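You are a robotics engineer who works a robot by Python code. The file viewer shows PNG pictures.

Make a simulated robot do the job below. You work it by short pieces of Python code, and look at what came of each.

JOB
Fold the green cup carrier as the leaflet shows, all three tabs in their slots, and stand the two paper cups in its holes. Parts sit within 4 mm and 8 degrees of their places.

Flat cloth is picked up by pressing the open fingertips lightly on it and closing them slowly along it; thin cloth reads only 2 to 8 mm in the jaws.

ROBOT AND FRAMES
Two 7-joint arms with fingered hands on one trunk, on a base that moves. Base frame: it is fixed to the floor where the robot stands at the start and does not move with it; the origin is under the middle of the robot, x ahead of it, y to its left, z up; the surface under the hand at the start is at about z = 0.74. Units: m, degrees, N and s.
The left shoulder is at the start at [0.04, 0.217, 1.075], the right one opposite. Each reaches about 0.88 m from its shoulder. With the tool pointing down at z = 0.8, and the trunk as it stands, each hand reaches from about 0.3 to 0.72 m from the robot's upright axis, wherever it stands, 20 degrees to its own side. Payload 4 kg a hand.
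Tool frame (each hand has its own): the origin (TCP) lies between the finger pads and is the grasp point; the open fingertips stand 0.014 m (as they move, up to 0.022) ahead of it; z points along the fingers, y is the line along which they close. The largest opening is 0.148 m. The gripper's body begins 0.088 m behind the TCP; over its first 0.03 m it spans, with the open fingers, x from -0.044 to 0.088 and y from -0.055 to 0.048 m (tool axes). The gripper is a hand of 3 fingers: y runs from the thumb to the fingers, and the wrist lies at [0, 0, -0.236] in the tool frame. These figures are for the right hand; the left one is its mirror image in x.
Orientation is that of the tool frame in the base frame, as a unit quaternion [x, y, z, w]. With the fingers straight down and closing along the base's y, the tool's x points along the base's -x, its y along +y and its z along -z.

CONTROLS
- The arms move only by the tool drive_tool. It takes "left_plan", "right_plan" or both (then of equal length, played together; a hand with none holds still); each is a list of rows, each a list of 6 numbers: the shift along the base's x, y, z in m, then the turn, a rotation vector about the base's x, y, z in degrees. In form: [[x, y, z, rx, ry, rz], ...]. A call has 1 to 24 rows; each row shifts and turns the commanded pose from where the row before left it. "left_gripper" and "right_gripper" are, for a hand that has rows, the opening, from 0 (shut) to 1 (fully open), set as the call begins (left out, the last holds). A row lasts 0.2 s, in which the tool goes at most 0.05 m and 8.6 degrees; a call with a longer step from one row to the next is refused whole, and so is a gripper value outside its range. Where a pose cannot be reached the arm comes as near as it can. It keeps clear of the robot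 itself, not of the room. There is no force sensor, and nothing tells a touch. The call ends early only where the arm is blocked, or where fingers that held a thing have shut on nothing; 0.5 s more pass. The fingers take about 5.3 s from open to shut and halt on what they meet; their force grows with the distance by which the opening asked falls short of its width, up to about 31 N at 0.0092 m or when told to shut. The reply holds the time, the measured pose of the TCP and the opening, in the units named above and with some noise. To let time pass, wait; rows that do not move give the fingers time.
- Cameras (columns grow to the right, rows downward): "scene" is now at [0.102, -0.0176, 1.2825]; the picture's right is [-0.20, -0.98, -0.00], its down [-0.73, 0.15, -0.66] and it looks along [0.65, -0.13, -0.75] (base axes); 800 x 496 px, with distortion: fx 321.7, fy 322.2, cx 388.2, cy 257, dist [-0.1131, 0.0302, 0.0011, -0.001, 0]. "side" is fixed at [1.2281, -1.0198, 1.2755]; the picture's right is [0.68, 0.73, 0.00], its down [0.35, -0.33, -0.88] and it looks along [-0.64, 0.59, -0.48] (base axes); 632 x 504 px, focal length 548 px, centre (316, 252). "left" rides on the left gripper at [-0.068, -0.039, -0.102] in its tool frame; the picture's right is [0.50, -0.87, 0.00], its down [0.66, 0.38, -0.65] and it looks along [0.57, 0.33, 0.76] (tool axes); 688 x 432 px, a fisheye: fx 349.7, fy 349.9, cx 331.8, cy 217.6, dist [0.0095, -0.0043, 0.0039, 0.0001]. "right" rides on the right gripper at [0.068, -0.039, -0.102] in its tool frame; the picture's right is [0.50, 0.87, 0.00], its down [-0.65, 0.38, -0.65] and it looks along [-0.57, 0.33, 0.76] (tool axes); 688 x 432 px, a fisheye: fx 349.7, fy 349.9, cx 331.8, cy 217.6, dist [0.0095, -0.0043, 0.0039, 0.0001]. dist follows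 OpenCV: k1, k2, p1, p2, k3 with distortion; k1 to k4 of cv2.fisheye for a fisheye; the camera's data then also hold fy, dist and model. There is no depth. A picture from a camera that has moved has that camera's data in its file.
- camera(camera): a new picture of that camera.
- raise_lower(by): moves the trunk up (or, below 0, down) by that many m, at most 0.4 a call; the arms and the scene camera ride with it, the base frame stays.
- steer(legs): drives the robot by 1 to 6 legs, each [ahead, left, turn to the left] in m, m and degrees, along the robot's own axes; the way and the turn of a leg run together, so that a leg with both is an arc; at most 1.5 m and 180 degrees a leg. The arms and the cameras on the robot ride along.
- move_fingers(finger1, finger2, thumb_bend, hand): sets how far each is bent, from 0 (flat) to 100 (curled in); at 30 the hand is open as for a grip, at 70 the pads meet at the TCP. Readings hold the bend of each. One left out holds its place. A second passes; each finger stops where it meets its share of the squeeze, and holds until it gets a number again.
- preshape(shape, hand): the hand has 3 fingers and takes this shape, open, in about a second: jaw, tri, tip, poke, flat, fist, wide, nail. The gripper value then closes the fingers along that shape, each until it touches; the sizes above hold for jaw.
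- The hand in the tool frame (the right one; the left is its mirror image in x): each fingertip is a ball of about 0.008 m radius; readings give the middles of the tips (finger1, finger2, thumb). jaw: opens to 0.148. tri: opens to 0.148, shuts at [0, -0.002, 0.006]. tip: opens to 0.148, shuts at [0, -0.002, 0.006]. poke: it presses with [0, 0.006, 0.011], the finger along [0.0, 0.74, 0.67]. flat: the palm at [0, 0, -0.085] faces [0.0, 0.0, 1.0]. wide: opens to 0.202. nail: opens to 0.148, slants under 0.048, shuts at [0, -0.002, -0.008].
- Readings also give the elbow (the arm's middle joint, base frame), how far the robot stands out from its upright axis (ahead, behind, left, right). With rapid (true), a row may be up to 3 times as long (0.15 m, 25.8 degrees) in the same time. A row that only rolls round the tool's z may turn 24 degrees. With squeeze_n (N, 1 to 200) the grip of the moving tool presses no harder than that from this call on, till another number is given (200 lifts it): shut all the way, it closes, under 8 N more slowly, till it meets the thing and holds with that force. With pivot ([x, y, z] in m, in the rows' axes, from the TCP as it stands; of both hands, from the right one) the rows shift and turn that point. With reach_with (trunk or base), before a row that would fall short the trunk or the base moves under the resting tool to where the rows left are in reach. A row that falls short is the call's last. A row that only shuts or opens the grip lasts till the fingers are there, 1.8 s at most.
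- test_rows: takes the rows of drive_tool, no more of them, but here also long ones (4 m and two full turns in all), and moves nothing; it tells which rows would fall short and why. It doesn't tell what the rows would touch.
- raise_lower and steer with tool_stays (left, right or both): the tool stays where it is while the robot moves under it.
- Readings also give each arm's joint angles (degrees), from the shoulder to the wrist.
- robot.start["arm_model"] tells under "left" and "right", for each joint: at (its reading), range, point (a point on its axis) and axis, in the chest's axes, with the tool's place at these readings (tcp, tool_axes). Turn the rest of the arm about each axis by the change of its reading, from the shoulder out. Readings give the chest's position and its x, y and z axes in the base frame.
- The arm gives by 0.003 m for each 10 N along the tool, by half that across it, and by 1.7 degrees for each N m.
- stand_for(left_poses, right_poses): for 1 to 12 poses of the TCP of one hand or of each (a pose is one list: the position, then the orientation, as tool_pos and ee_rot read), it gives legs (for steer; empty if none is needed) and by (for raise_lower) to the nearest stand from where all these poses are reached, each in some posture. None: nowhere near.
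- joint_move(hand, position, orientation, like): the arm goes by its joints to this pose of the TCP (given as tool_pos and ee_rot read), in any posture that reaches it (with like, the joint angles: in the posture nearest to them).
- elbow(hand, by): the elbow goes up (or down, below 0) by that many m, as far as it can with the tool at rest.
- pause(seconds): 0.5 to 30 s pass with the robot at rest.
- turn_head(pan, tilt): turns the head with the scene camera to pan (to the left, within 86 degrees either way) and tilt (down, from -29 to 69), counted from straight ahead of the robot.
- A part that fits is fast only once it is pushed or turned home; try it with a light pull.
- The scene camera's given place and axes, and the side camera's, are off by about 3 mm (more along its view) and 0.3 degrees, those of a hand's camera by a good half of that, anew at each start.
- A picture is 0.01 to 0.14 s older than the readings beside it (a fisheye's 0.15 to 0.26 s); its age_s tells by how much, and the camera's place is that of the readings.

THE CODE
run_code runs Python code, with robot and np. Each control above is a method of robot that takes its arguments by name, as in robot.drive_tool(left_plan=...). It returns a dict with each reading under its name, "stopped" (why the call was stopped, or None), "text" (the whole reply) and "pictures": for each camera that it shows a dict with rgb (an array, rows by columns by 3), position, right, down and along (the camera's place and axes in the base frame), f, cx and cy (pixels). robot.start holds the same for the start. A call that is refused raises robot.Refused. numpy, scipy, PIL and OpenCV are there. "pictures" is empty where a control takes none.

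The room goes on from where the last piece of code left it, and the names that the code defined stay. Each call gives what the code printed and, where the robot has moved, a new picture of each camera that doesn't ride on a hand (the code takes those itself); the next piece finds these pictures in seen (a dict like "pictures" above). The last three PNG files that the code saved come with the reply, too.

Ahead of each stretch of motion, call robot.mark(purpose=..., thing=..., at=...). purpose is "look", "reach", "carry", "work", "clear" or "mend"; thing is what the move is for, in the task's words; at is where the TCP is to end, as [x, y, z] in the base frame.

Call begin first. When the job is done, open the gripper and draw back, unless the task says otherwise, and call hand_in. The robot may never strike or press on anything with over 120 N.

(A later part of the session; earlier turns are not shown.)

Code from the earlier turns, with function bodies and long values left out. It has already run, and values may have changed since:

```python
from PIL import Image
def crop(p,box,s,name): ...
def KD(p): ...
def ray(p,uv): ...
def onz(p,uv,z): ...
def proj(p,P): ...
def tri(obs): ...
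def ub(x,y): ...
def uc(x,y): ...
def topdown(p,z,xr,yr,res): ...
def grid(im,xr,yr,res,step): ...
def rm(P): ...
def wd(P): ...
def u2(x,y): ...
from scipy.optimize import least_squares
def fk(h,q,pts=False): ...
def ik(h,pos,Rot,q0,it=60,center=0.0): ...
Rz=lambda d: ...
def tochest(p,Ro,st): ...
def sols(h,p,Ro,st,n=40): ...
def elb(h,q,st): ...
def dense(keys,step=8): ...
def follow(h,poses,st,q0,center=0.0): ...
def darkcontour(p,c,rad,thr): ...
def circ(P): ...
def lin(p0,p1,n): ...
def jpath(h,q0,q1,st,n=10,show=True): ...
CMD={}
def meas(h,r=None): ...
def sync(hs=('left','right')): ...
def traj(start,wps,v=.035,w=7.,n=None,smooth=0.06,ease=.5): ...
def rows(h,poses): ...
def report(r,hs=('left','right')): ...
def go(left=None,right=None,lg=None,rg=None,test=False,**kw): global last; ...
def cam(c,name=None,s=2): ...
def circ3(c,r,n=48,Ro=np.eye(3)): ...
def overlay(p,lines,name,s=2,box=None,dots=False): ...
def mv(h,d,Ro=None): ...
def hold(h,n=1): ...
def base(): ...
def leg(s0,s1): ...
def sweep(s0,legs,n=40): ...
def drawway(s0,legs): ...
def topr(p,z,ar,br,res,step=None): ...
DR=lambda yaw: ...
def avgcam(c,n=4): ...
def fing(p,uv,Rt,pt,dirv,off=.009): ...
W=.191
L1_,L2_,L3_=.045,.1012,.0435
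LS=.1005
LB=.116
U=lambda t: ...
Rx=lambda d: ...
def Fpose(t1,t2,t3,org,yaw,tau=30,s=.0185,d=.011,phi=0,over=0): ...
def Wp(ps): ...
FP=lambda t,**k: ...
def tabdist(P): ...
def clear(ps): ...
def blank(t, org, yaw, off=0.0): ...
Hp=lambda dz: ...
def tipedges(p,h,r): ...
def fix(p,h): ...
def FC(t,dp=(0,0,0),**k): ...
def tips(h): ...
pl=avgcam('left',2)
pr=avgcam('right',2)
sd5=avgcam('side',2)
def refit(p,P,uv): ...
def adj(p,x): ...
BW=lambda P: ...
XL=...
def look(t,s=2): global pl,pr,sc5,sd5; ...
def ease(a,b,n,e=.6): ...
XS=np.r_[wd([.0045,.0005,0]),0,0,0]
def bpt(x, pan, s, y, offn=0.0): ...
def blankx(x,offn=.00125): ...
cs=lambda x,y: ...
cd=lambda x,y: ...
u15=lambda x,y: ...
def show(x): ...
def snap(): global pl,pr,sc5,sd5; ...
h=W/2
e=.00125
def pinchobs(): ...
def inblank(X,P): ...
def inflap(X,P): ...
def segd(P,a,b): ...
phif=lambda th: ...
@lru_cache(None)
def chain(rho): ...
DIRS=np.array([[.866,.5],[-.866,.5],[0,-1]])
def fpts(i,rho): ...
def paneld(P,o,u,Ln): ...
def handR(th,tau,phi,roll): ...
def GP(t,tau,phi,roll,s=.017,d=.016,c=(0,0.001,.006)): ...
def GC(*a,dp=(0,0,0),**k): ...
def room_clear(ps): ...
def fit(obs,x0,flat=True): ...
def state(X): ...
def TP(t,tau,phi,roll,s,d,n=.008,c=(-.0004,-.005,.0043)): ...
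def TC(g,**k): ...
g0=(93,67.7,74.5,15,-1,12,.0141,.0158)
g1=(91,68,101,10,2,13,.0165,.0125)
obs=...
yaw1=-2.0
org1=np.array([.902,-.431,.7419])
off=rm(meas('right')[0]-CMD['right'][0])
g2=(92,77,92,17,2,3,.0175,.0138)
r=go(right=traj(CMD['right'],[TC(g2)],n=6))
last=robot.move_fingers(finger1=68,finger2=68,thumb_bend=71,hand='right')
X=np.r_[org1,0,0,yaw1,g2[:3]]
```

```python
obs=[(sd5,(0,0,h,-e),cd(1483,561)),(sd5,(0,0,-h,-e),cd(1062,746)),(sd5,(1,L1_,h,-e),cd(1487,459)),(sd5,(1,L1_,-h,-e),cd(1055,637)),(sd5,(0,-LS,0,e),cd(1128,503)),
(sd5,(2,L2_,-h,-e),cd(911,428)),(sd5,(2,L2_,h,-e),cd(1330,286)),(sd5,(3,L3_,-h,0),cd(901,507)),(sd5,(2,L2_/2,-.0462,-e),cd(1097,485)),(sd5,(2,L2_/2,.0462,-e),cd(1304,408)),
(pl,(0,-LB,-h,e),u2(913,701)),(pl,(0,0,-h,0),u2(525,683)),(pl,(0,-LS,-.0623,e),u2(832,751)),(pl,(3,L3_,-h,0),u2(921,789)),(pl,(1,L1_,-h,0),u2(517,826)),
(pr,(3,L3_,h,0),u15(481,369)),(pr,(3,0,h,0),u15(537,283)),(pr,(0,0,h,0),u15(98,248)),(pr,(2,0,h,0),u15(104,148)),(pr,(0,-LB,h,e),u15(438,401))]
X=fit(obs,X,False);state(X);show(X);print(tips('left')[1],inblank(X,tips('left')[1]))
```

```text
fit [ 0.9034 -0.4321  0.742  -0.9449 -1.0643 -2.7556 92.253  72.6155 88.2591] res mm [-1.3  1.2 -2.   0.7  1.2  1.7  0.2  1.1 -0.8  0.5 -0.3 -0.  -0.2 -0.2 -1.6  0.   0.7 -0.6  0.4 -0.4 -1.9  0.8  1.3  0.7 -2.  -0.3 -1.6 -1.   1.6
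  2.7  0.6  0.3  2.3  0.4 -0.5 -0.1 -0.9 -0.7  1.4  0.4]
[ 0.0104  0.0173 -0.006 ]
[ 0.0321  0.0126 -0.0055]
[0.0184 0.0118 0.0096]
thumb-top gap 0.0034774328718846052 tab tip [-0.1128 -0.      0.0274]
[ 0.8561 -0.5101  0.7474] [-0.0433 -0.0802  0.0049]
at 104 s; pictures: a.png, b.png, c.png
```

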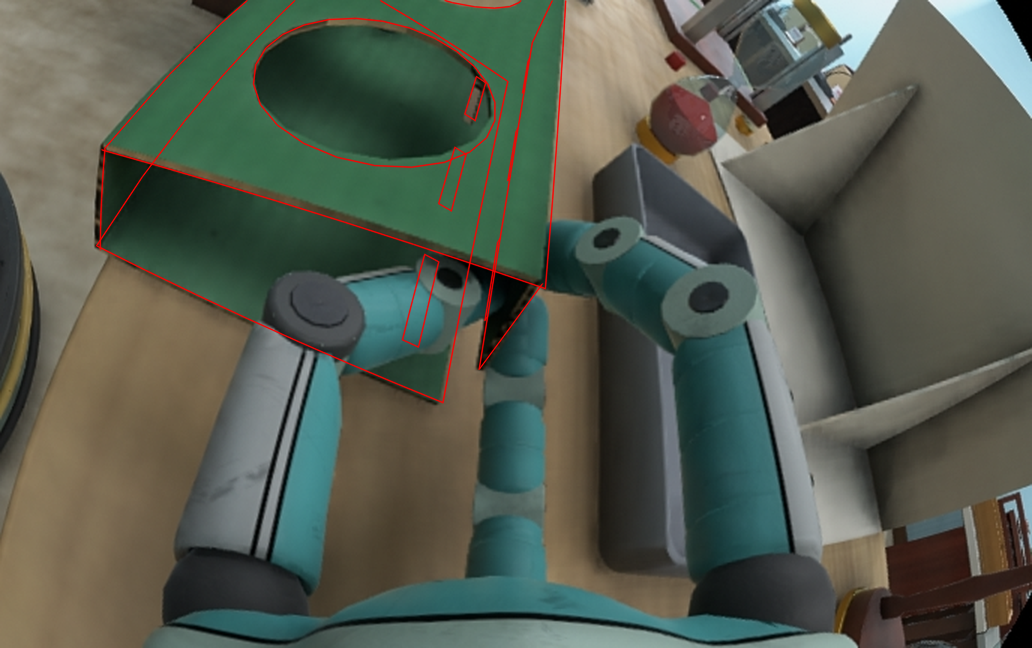

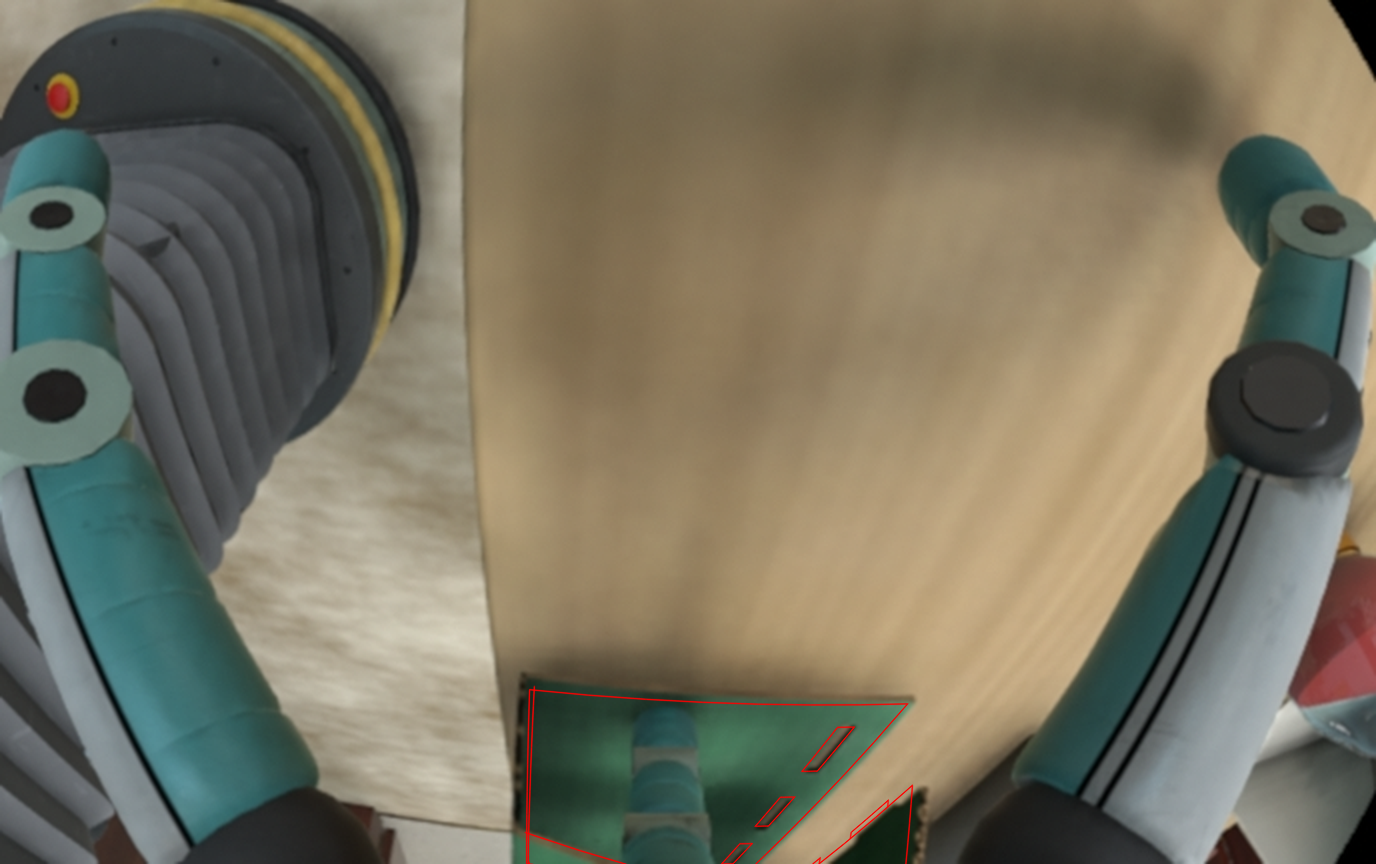

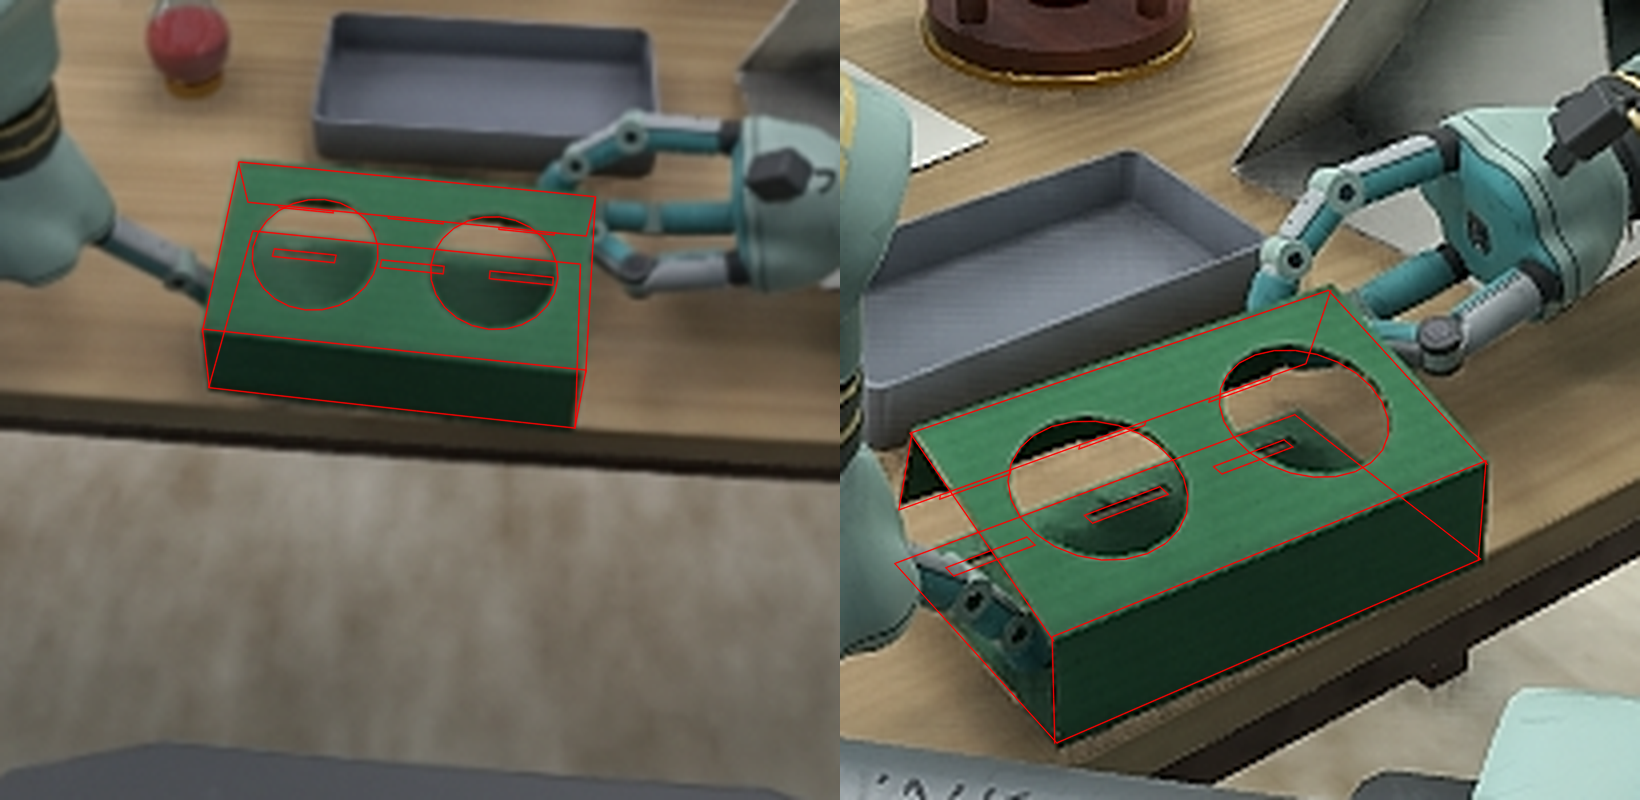

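```python
yaw1=-2.6;org1=np.array([.9032,-.4318,.7419])
CTH=(.0006,-.0055,.0038)
def fclear(ps):
    t=np.array(last['right_fingertips'][1]);rho=t[:2]@DIRS[1];P=fpts(1,rho);P+=np.outer((P[:,2]+.087)/.093,t-P[-1])
    return ((ps[0]+P@ps[1].T)[[11,23,35],2]-.74-[.011,.0095,.008+.0028]).round(4)
for tau in (22,25,28):
    ps=TP((90,90,90),tau,4,9,.0195,.0118,.0096,CTH);print(tau,fclear(ps),room_clear(ps))
off=rm(meas('right')[0]-CMD['right'][0])
print(np.array(rows('right',[TC((*X[6:9],17,0,11,.0184,.0118),n=.0096,c=CTH)])))
g3=(86.5,88,89,26,3,11,.0184,.0118)
r=go(right=traj(CMD['right'],[TC(g3,n=.0096,c=CTH)],n=8,ease=.8));print(r['right_fingertips'])
X=np.r_[org1,0,0,yaw1,g3[:3]];state(X)
snap();show(X);crop(pl,(350,330,490,432),9,'d.png')
```

```text
22 [-0.0059 -0.0031  0.0034] {'wrist': 69, 'palm': 14, 'cam': 117, 'k1': -3, 'k2': 0, 'strut': 43, 'cup': 26}
25 [-0.0029 -0.0019  0.0035] {'wrist': 80, 'palm': 20, 'cam': 124, 'k1': 0, 'k2': 1, 'strut': 46, 'cup': 35}
28 [ 0.0001 -0.0007  0.0036] {'wrist': 92, 'palm': 26, 'cam': 130, 'k1': 3, 'k2': 2, 'strut': 50, 'cup': 45}
[[ 0.0004 -0.0008  0.003  -0.2912 -0.3153 -0.9867]]
t 106.7 stopped: None
right room [ 0.8118 -0.3417  0.7765] err mm [ 0.8 -1.5 -0.3] deg [0.2 0.2 0.1] w 0.001 [67.0, 67.0, 72.0] q [90.3, 29.7, -131.6, 75.8, 12.8, 42.0, 137.4]
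[[0.0101, 0.0084, 0.0073], [-0.0049, 0.011, 0.0096], [0.0002, -0.0035, 0.0032]]
[ 0.0151  0.0194 -0.0057]
[ 0.0298  0.0148 -0.0055]
[0.0203 0.0131 0.0081]
thumb-top gap 0.00047281532994917705 tab tip [-0.1032  0.      0.0089]
at 107 s; pictures: scene, side, b.png, c.png, d.png
```

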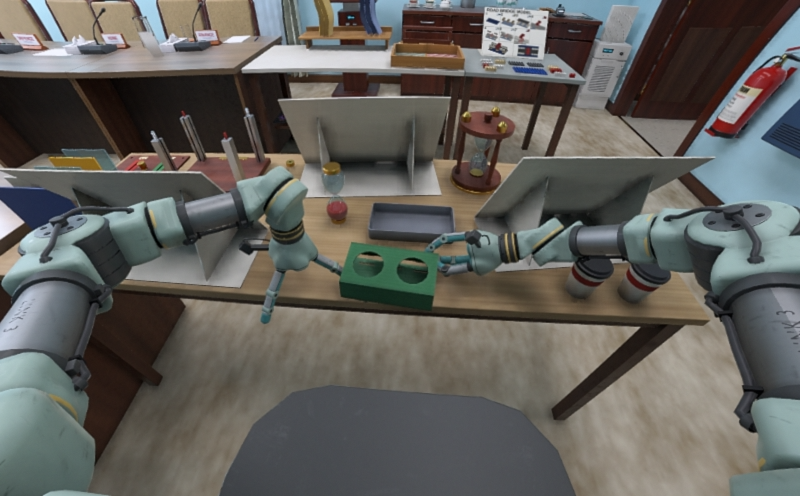

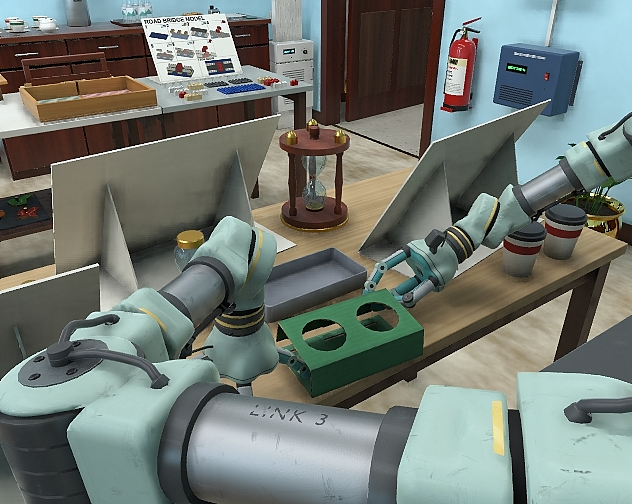

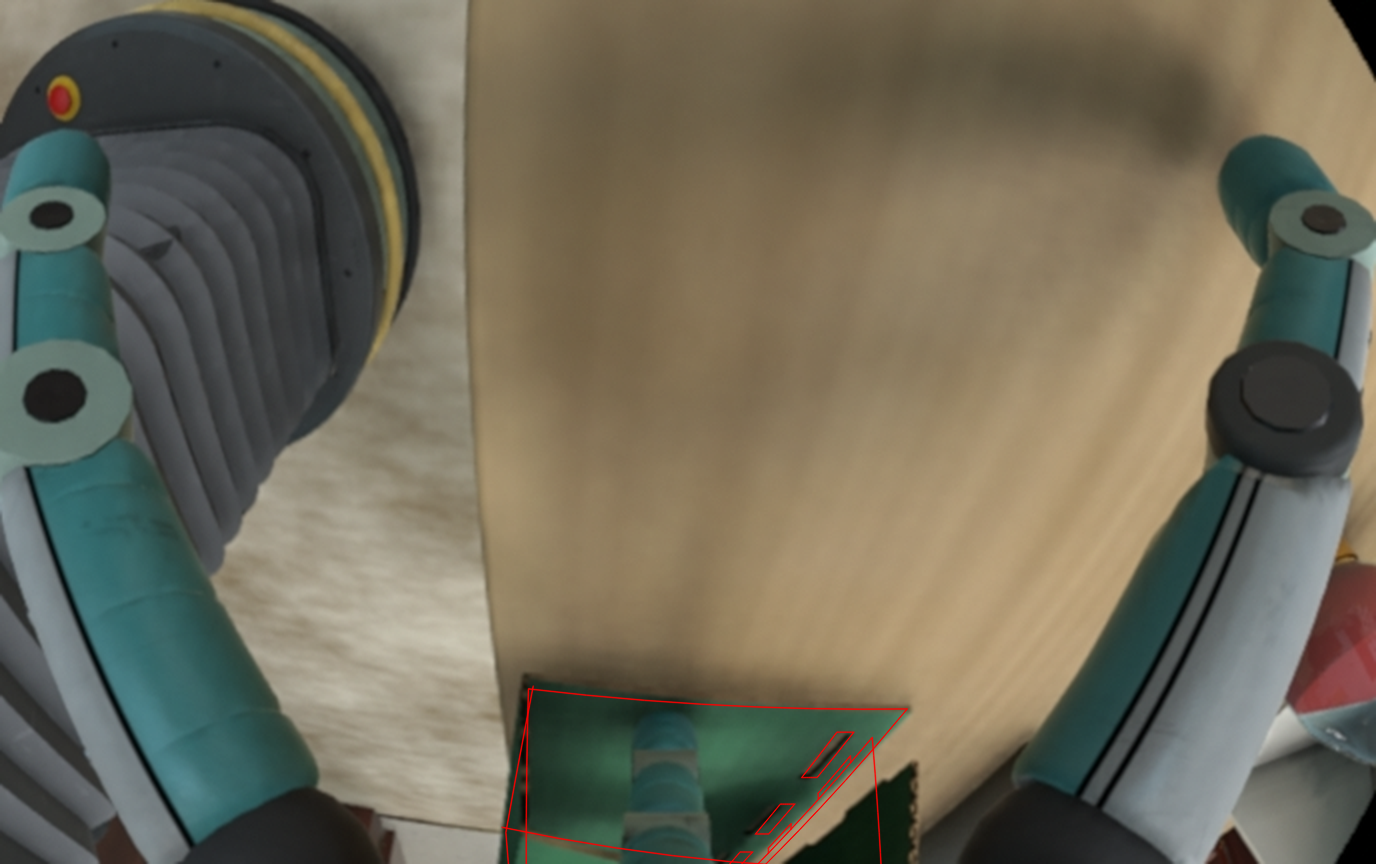

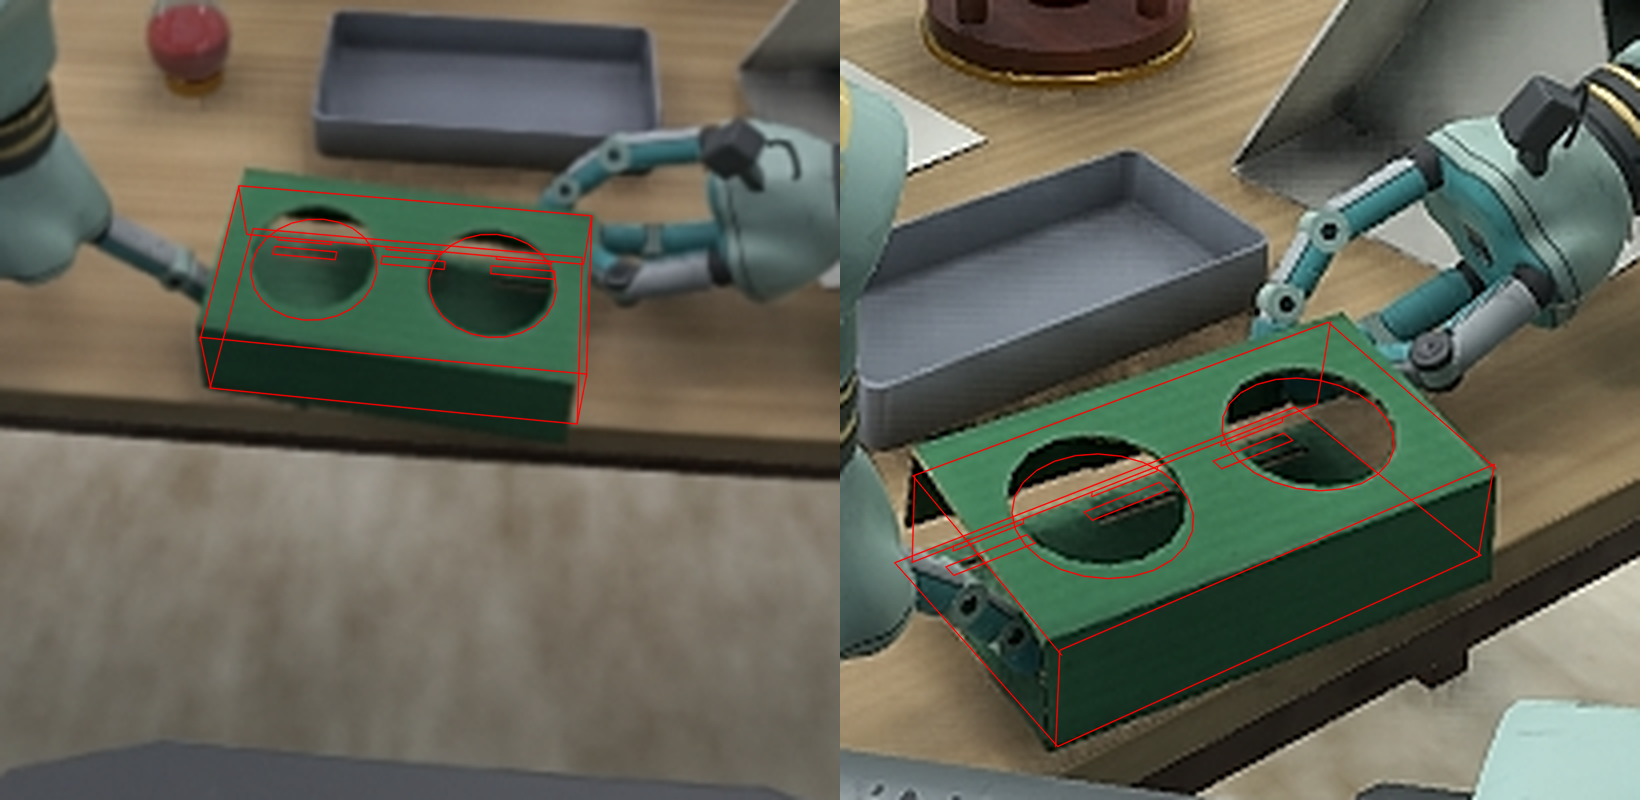

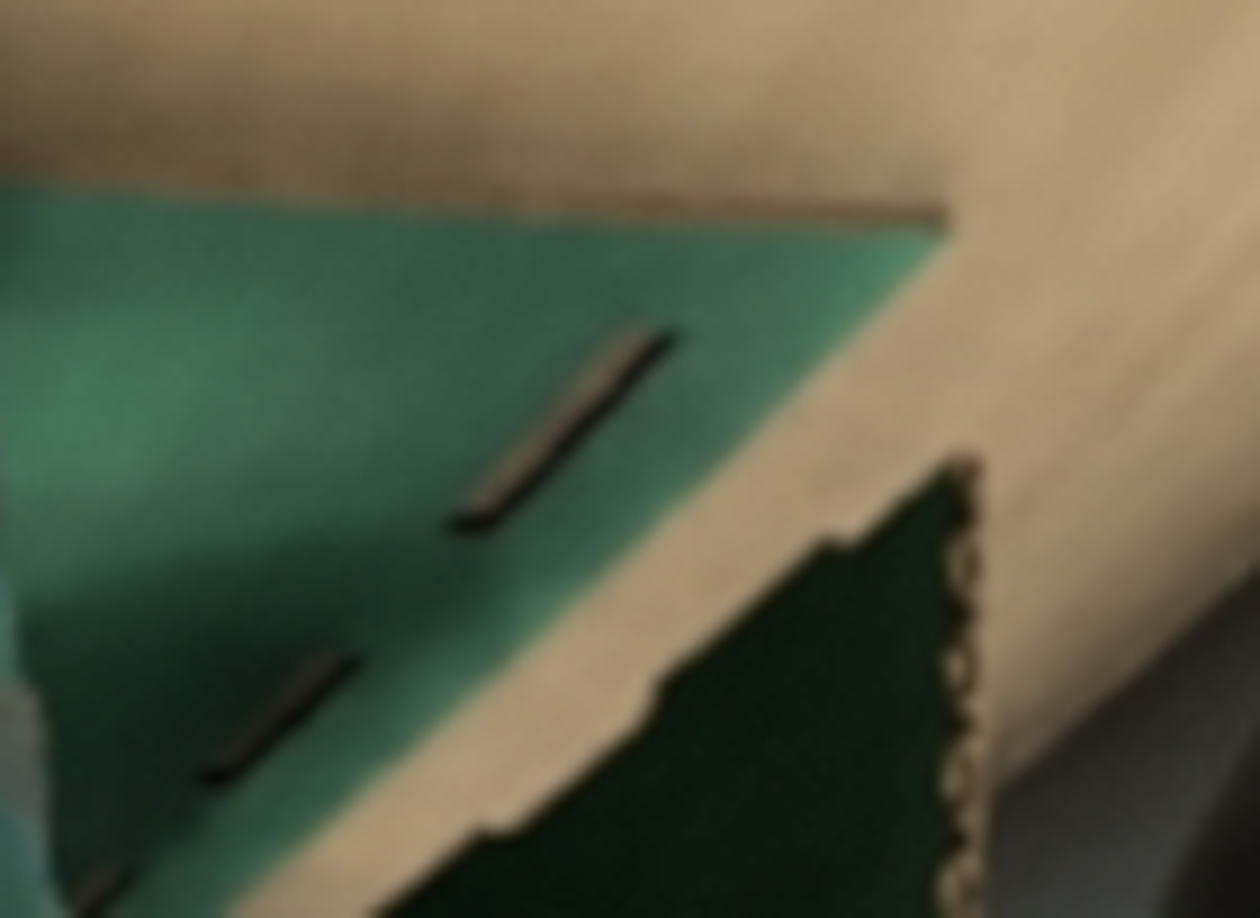

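```python
Image.fromarray(pr['rgb']).resize((1376,864),Image.LANCZOS).save('a.png')
crop(sd5,(265,270,440,405),8,'b.png')
report(last)
```

```text
t 106.7 stopped: None
left room [ 0.8722 -0.6207  0.7397] err mm [-0.8  0.1  4.4] deg [ 1.9  0.3 -0.2] w 0.2008 [4.0, 4.0, 0.0] q [77.2, 40.3, -87.4, 94.0, -134.8, 104.6, 58.6]
right room [ 0.8118 -0.3417  0.7765] err mm [ 0.8 -1.5 -0.3] deg [0.2 0.2 0.1] w 0.001 [67.0, 67.0, 72.0] q [90.3, 29.7, -131.6, 75.8, 12.8, 42.0, 137.4]
at 107 s; pictures: a.png, b.png
```

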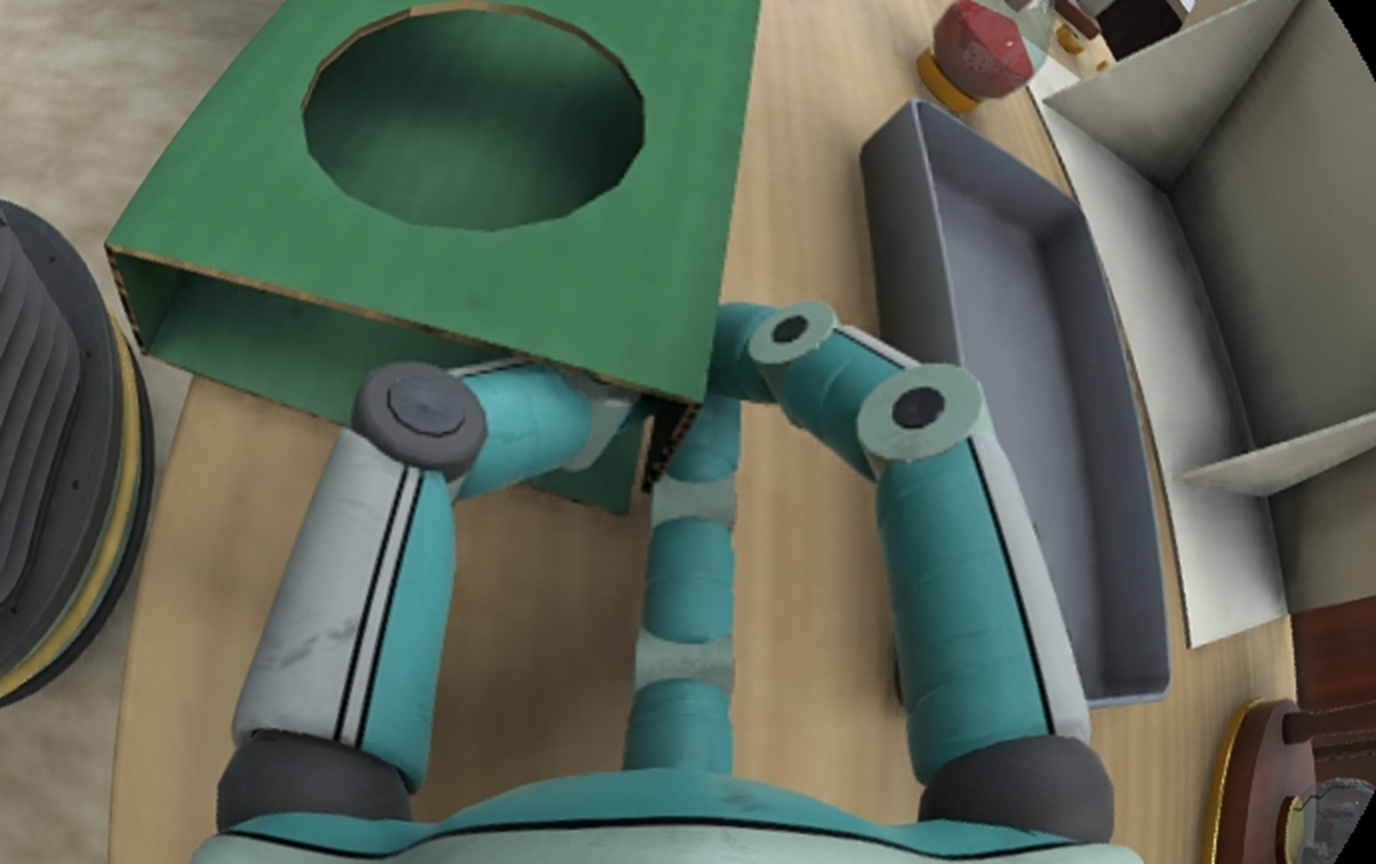

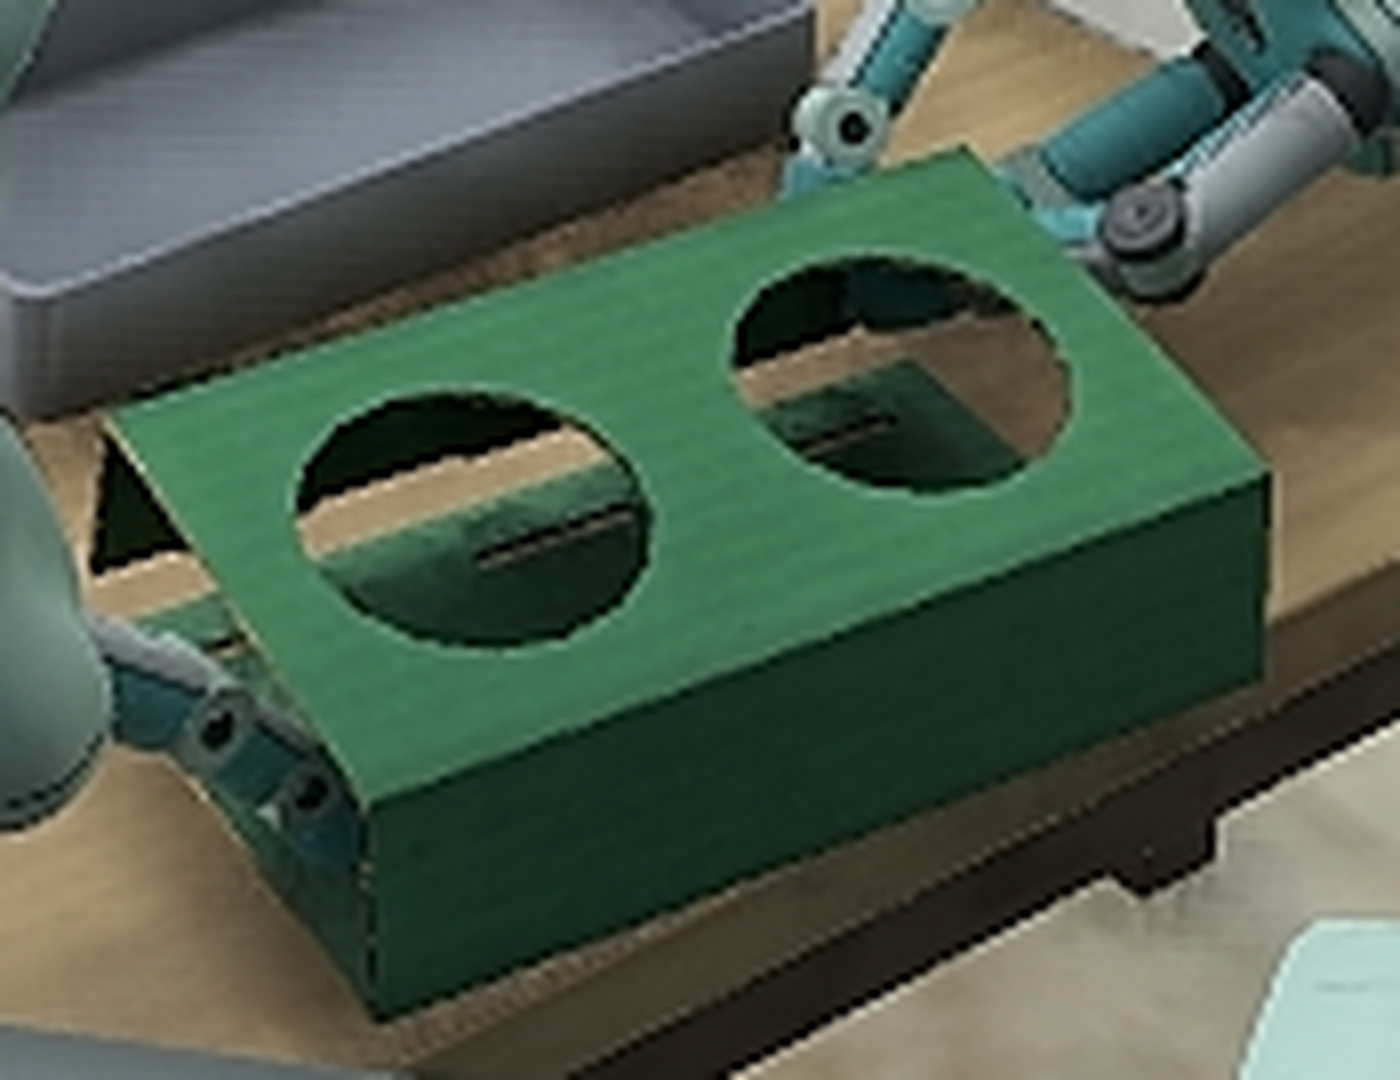

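```python
c8=lambda x,y:(265+(x+.5)/8-.5,270+(y+.5)/8-.5)
c9=lambda x,y:(350+(x+.5)/9-.5,330+(y+.5)/9-.5)
obs=[(sd5,(0,0,h,-e),c8(1263,682)),(sd5,(0,0,-h,-e),c8(378,1024)),(sd5,(2,0,h,-e),c8(1270,470)),(sd5,(2,0,-h,-e),c8(368,806)),(sd5,(0,-LS,0,e),c8(556,532)),(sd5,(0,-LB,h,e),c8(915,360)),
(sd5,(2,L2_,-h,-e),c8(105,413)),(sd5,(2,L2_,h,-e),c8(962,143)),(sd5,(3,L3_,-h,0),c8(88,578)),(sd5,(2,L2_/2,-.0462,-e),c8(474,517)),(sd5,(2,L2_/2,.0462,-e),c8(903,373)),
(pl,(0,-LB,-h,e),c9(952,228)),(pl,(0,0,-h,0),u2(527,683)),(pl,(0,-LS,-.0623,e),c9(561,432)),(pl,(0,-LS,0,e),c9(278,721)),(pl,(3,L3_,-h,0),c9(965,457)),(pl,(1,L1_,-h,0),u2(521,828)),
(pr,(3,L3_,h,0),u2(648,490)),(pr,(3,0,h,0),u2(698,405)),(pr,(0,0,h,0),u2(143,352)),(pr,(2,0,h,0),u2(109,247)),(pr,(0,-LB,h,e),u2(628,511))]
X=fit(obs,X,False);state(X);print(inblank(X,tips('left')[1]))
def f(z):
    global L1_,L2_,L3_
    L1_,L2_,L3_=z[9:12];x=z[:9]
    return np.r_[np.concatenate([(proj(p,wd(bpt(x,*m)+(z[12:15] if p is pl else z[15:18] if p is sd5 else 0)))[0]-uv)*np.linalg.norm(wd(bpt(X,*m))-p['position'])/p['f']*1000 for p,m,uv in obs]),z[12:]*200]
s=least_squares(f,np.r_[X,.045,.1012,.0435,np.zeros(6)],x_scale=[.001]*3+[1]*6+[.001]*9);f(s.x);print(s.x,s.fun.round(1))
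X=s.x[:9];XL[:3]-=wd(s.x[12:15]);XS[:3]-=wd(s.x[15:18]);state(X);snap();show(X)
```

```text
fit [ 0.9079 -0.4362  0.7416 -0.5549 -0.2068 -5.7903 93.4646 77.532  85.8044] res mm [-0.9  0.1 -0.8  0.8  1.   0.3 -0.2 -0.4 -0.7  0.6 -1.8  0.2 -0.6  0.2  0.4  0.4 -0.6 -0.3  0.1 -0.  -0.2 -0.  -2.2  0.9  0.9 -1.  -1.4  0.7 -0.2
 -0.3 -2.5 -0.1  0.9  1.1  0.3  0.6  1.3 -0.3 -1.2  0.9 -3.1 -0.6  0.9  1. ]
[ 0.0212  0.0219 -0.007 ]
[ 0.0358  0.0172 -0.0055]
[0.0249 0.0147 0.0068]
thumb-top gap 0.003255063131210146 tab tip [-0.1132 -0.      0.016 ]
[-0.0405 -0.0785  0.0056]
[ 0.9075 -0.438   0.739  -0.3665 -0.4054 -5.9106 94.538  75.913  85.3263  0.0439  0.1005 13.9613  0.0011 -0.0028  0.0051 -0.0005  0.0033  0.0019] [-0.3 -0.5 -0.2  0.4  0.7  0.4 -0.1 -0.3  0.2  0.5 -0.9  0.1 -0.1  0.1  0.5  0.1  0.  -0.5  0.3 -0.  -0.2 -0.1 -0.7  0.1 -0.1 -1.7 -0.4  0.5  0.3
  0.1 -0.3 -0.7  1.   1.5  0.   0.   0.2 -0.7  0.1  0.3 -0.5  0.   0.2  0.2  0.2 -0.6  1.  -0.1  0.7  0.4]
[ 0.0183  0.0202 -0.0073]
[ 0.0329  0.0155 -0.0056]
[0.0218 0.013  0.0066]
thumb-top gap 0.0014901709085834332 tab tip [ -3.5334  -0.     -13.4753]
at 107 s; pictures: a.png, b.png, c.png
```

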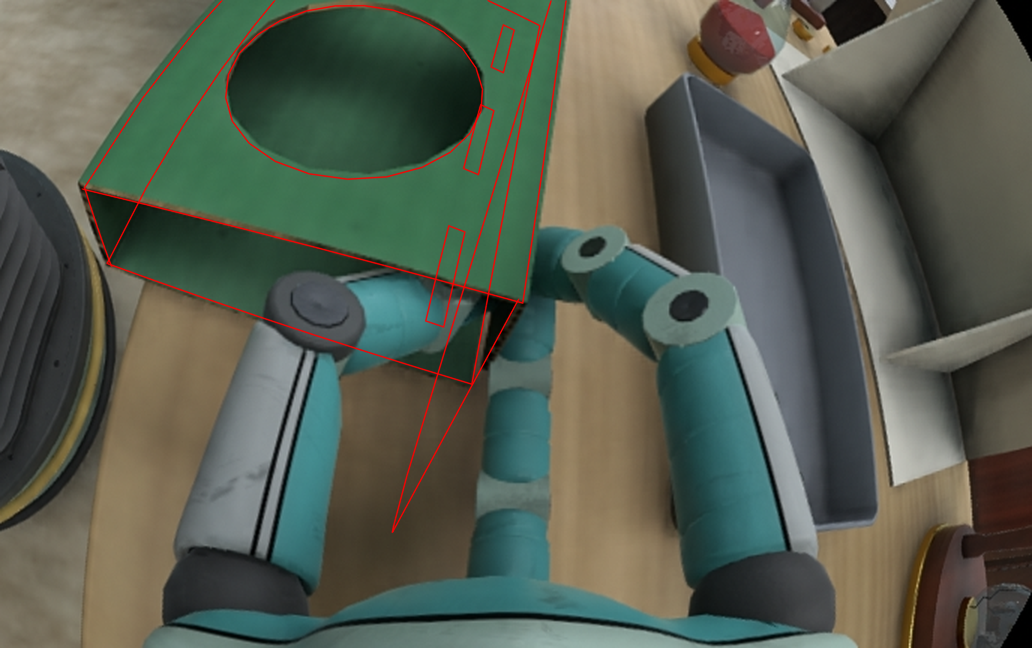

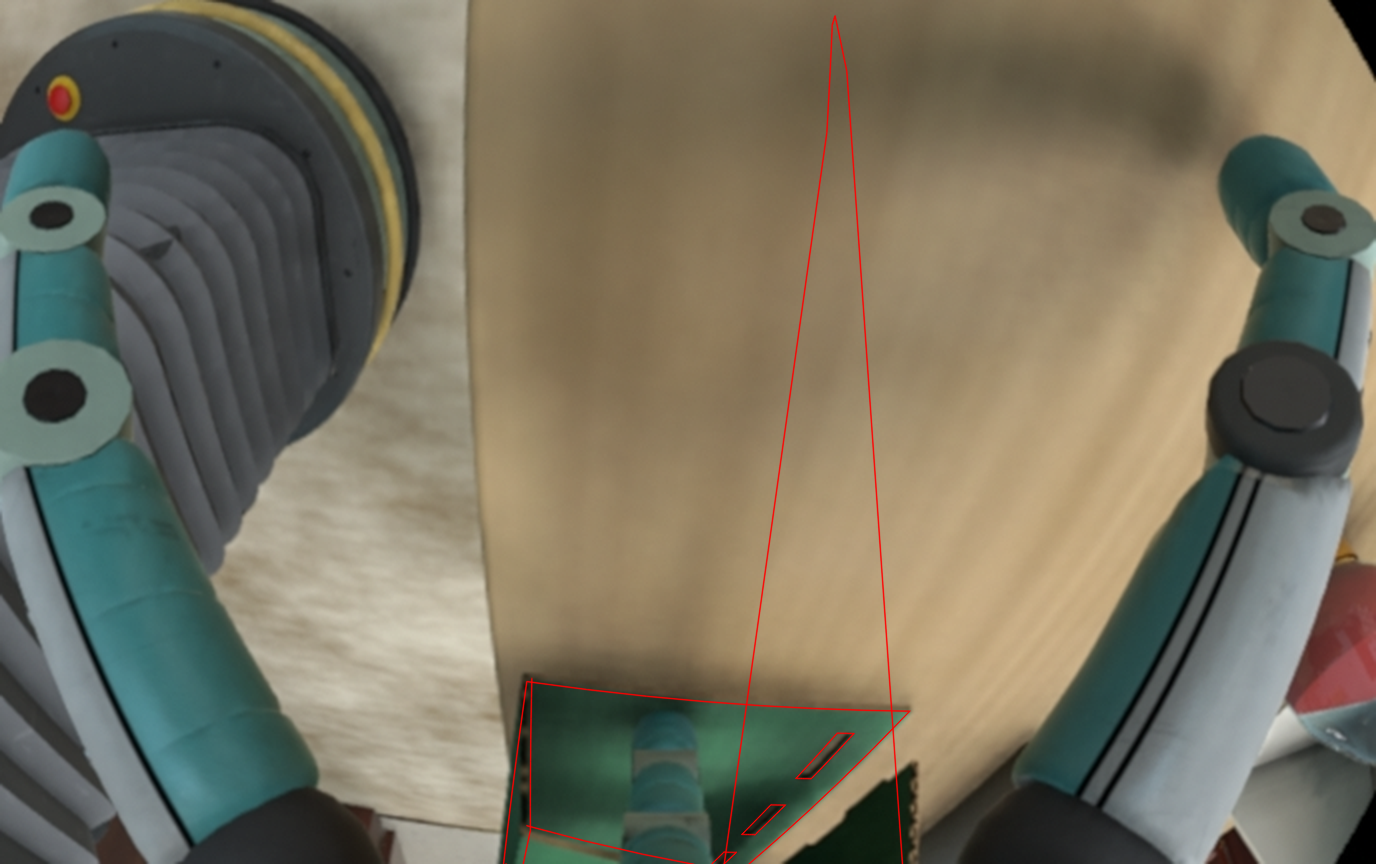

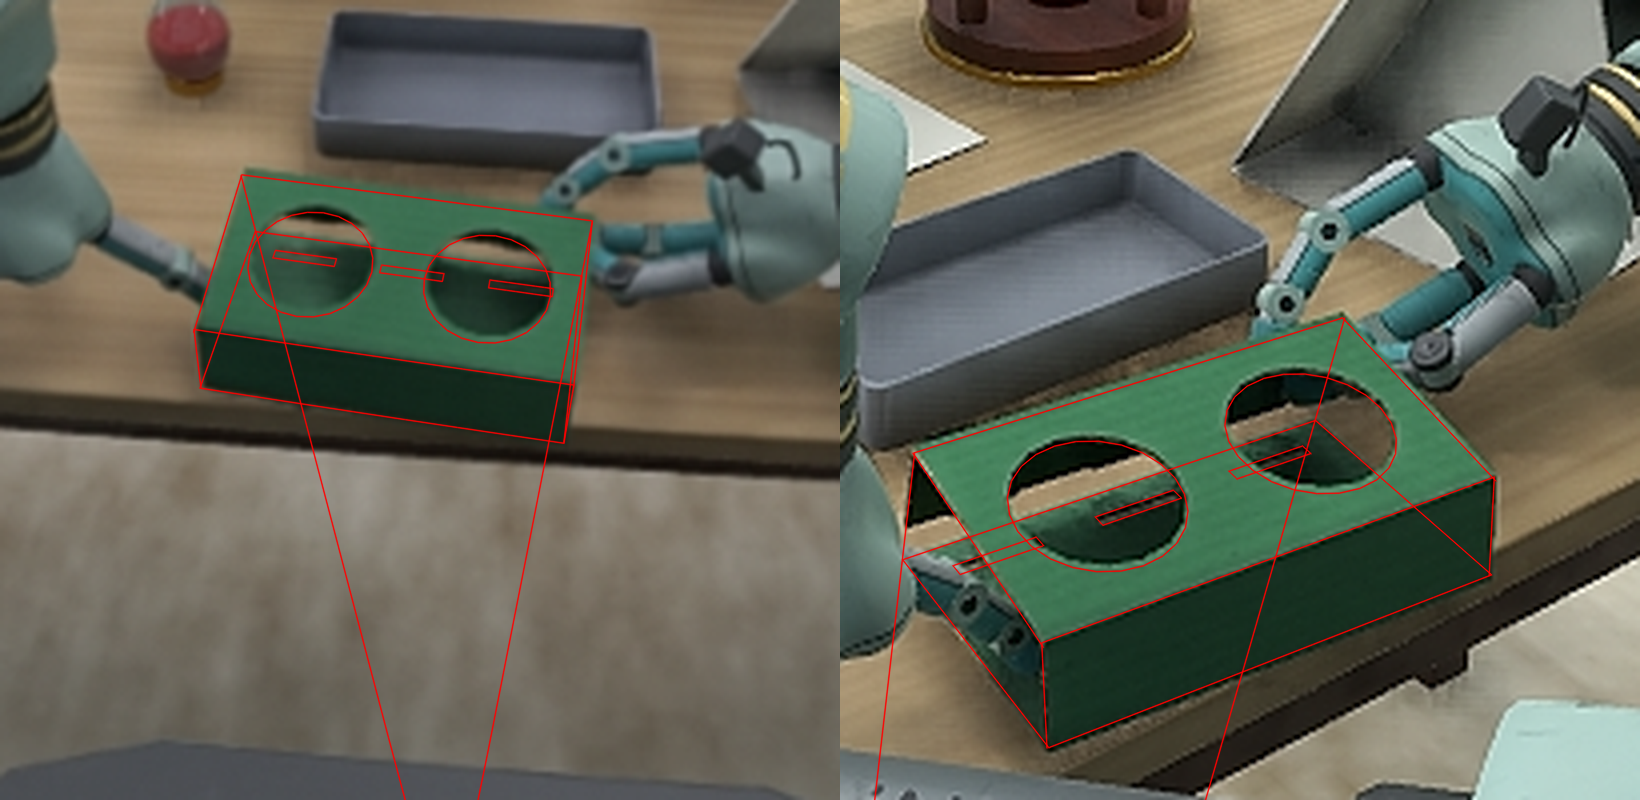

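```python
XL[:3]+=wd(s.x[12:15]);XS[:3]+=wd(s.x[15:18])
L1_,L2_,L3_=.0447,.1008,.0435
yaw1=-5.;org1=np.array([.907,-.4352,.7417])
off=rm(meas('right')[0]-CMD['right'][0])
g4=(88,67,82,26,0,4,.024,.0145)
robot.mark(purpose='mend',thing='regrip the cup carrier across both walls',at=wd([.86,-.31,.85]).tolist())
r=go(right=traj(CMD['right'],[TC(g4,n=.008,c=CTH)],n=6,ease=.5))
r=go(right=hold('right'),rg=.12)
def SP(tipf2,tau=28,lag=-30,yaw=-3,rho2=.0685):
    Ro=Rz(yaw)@handR(270,tau,0,lag);return np.array(tipf2)-Ro@np.r_[DIRS[1]*rho2,.006],Ro
p1=mv('right',wd([.008,.03,.008]))
p2=Wp((np.array([.855,-.305,.845]),SP([0,0,0],lag=-48)[1]))
r=go(right=traj(CMD['right'],[p1],n=4,ease=.4),rg=.2)
r=go(right=traj(CMD['right'],[p2],n=7,ease=.5),rg=1)
X=np.r_[org1,0,0,yaw1,84,62,80]
snap();show(X)
```

```text
t 108.5 stopped: None
right room [ 0.8139 -0.3406  0.8094] err mm [ 0.2 -0.2  1. ] deg [ 0.1  0.3 -0.1] w 0.0014 [68.0, 67.0, 69.0] q [85.2, 39.5, -115.7, 90.4, 10.5, 20.1, 115.1]
t 111.1 stopped: None
right room [ 0.8138 -0.3434  0.8081] err mm [ 0.2 -3.  -0.3] deg [ 0.1  0.  -0.1] w 0.0169 [65.0, 66.0, 65.0] q [85.0, 39.2, -115.5, 90.4, 10.6, 19.9, 115.1]
t 113.3 stopped: None
right room [ 0.8221 -0.3098  0.8164] err mm [ 0.5  0.5 -0. ] deg [ 0.   0.1 -0.1] w 0.0306 [63.0, 62.0, 62.0] q [87.1, 43.5, -117.6, 92.0, 9.0, 23.3, 114.5]
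t 115.1 stopped: None
right room [ 0.8537 -0.3057  0.8443] err mm [-1.3 -0.7 -0.7] deg [-0.2 -0.1  0. ] w 0.1468 [30.0, 30.0, 30.0] q [98.1, 40.0, -126.5, 87.5, -10.2, 44.9, 104.7]
at 115 s; pictures: scene, side, a.png, b.png, c.png
```

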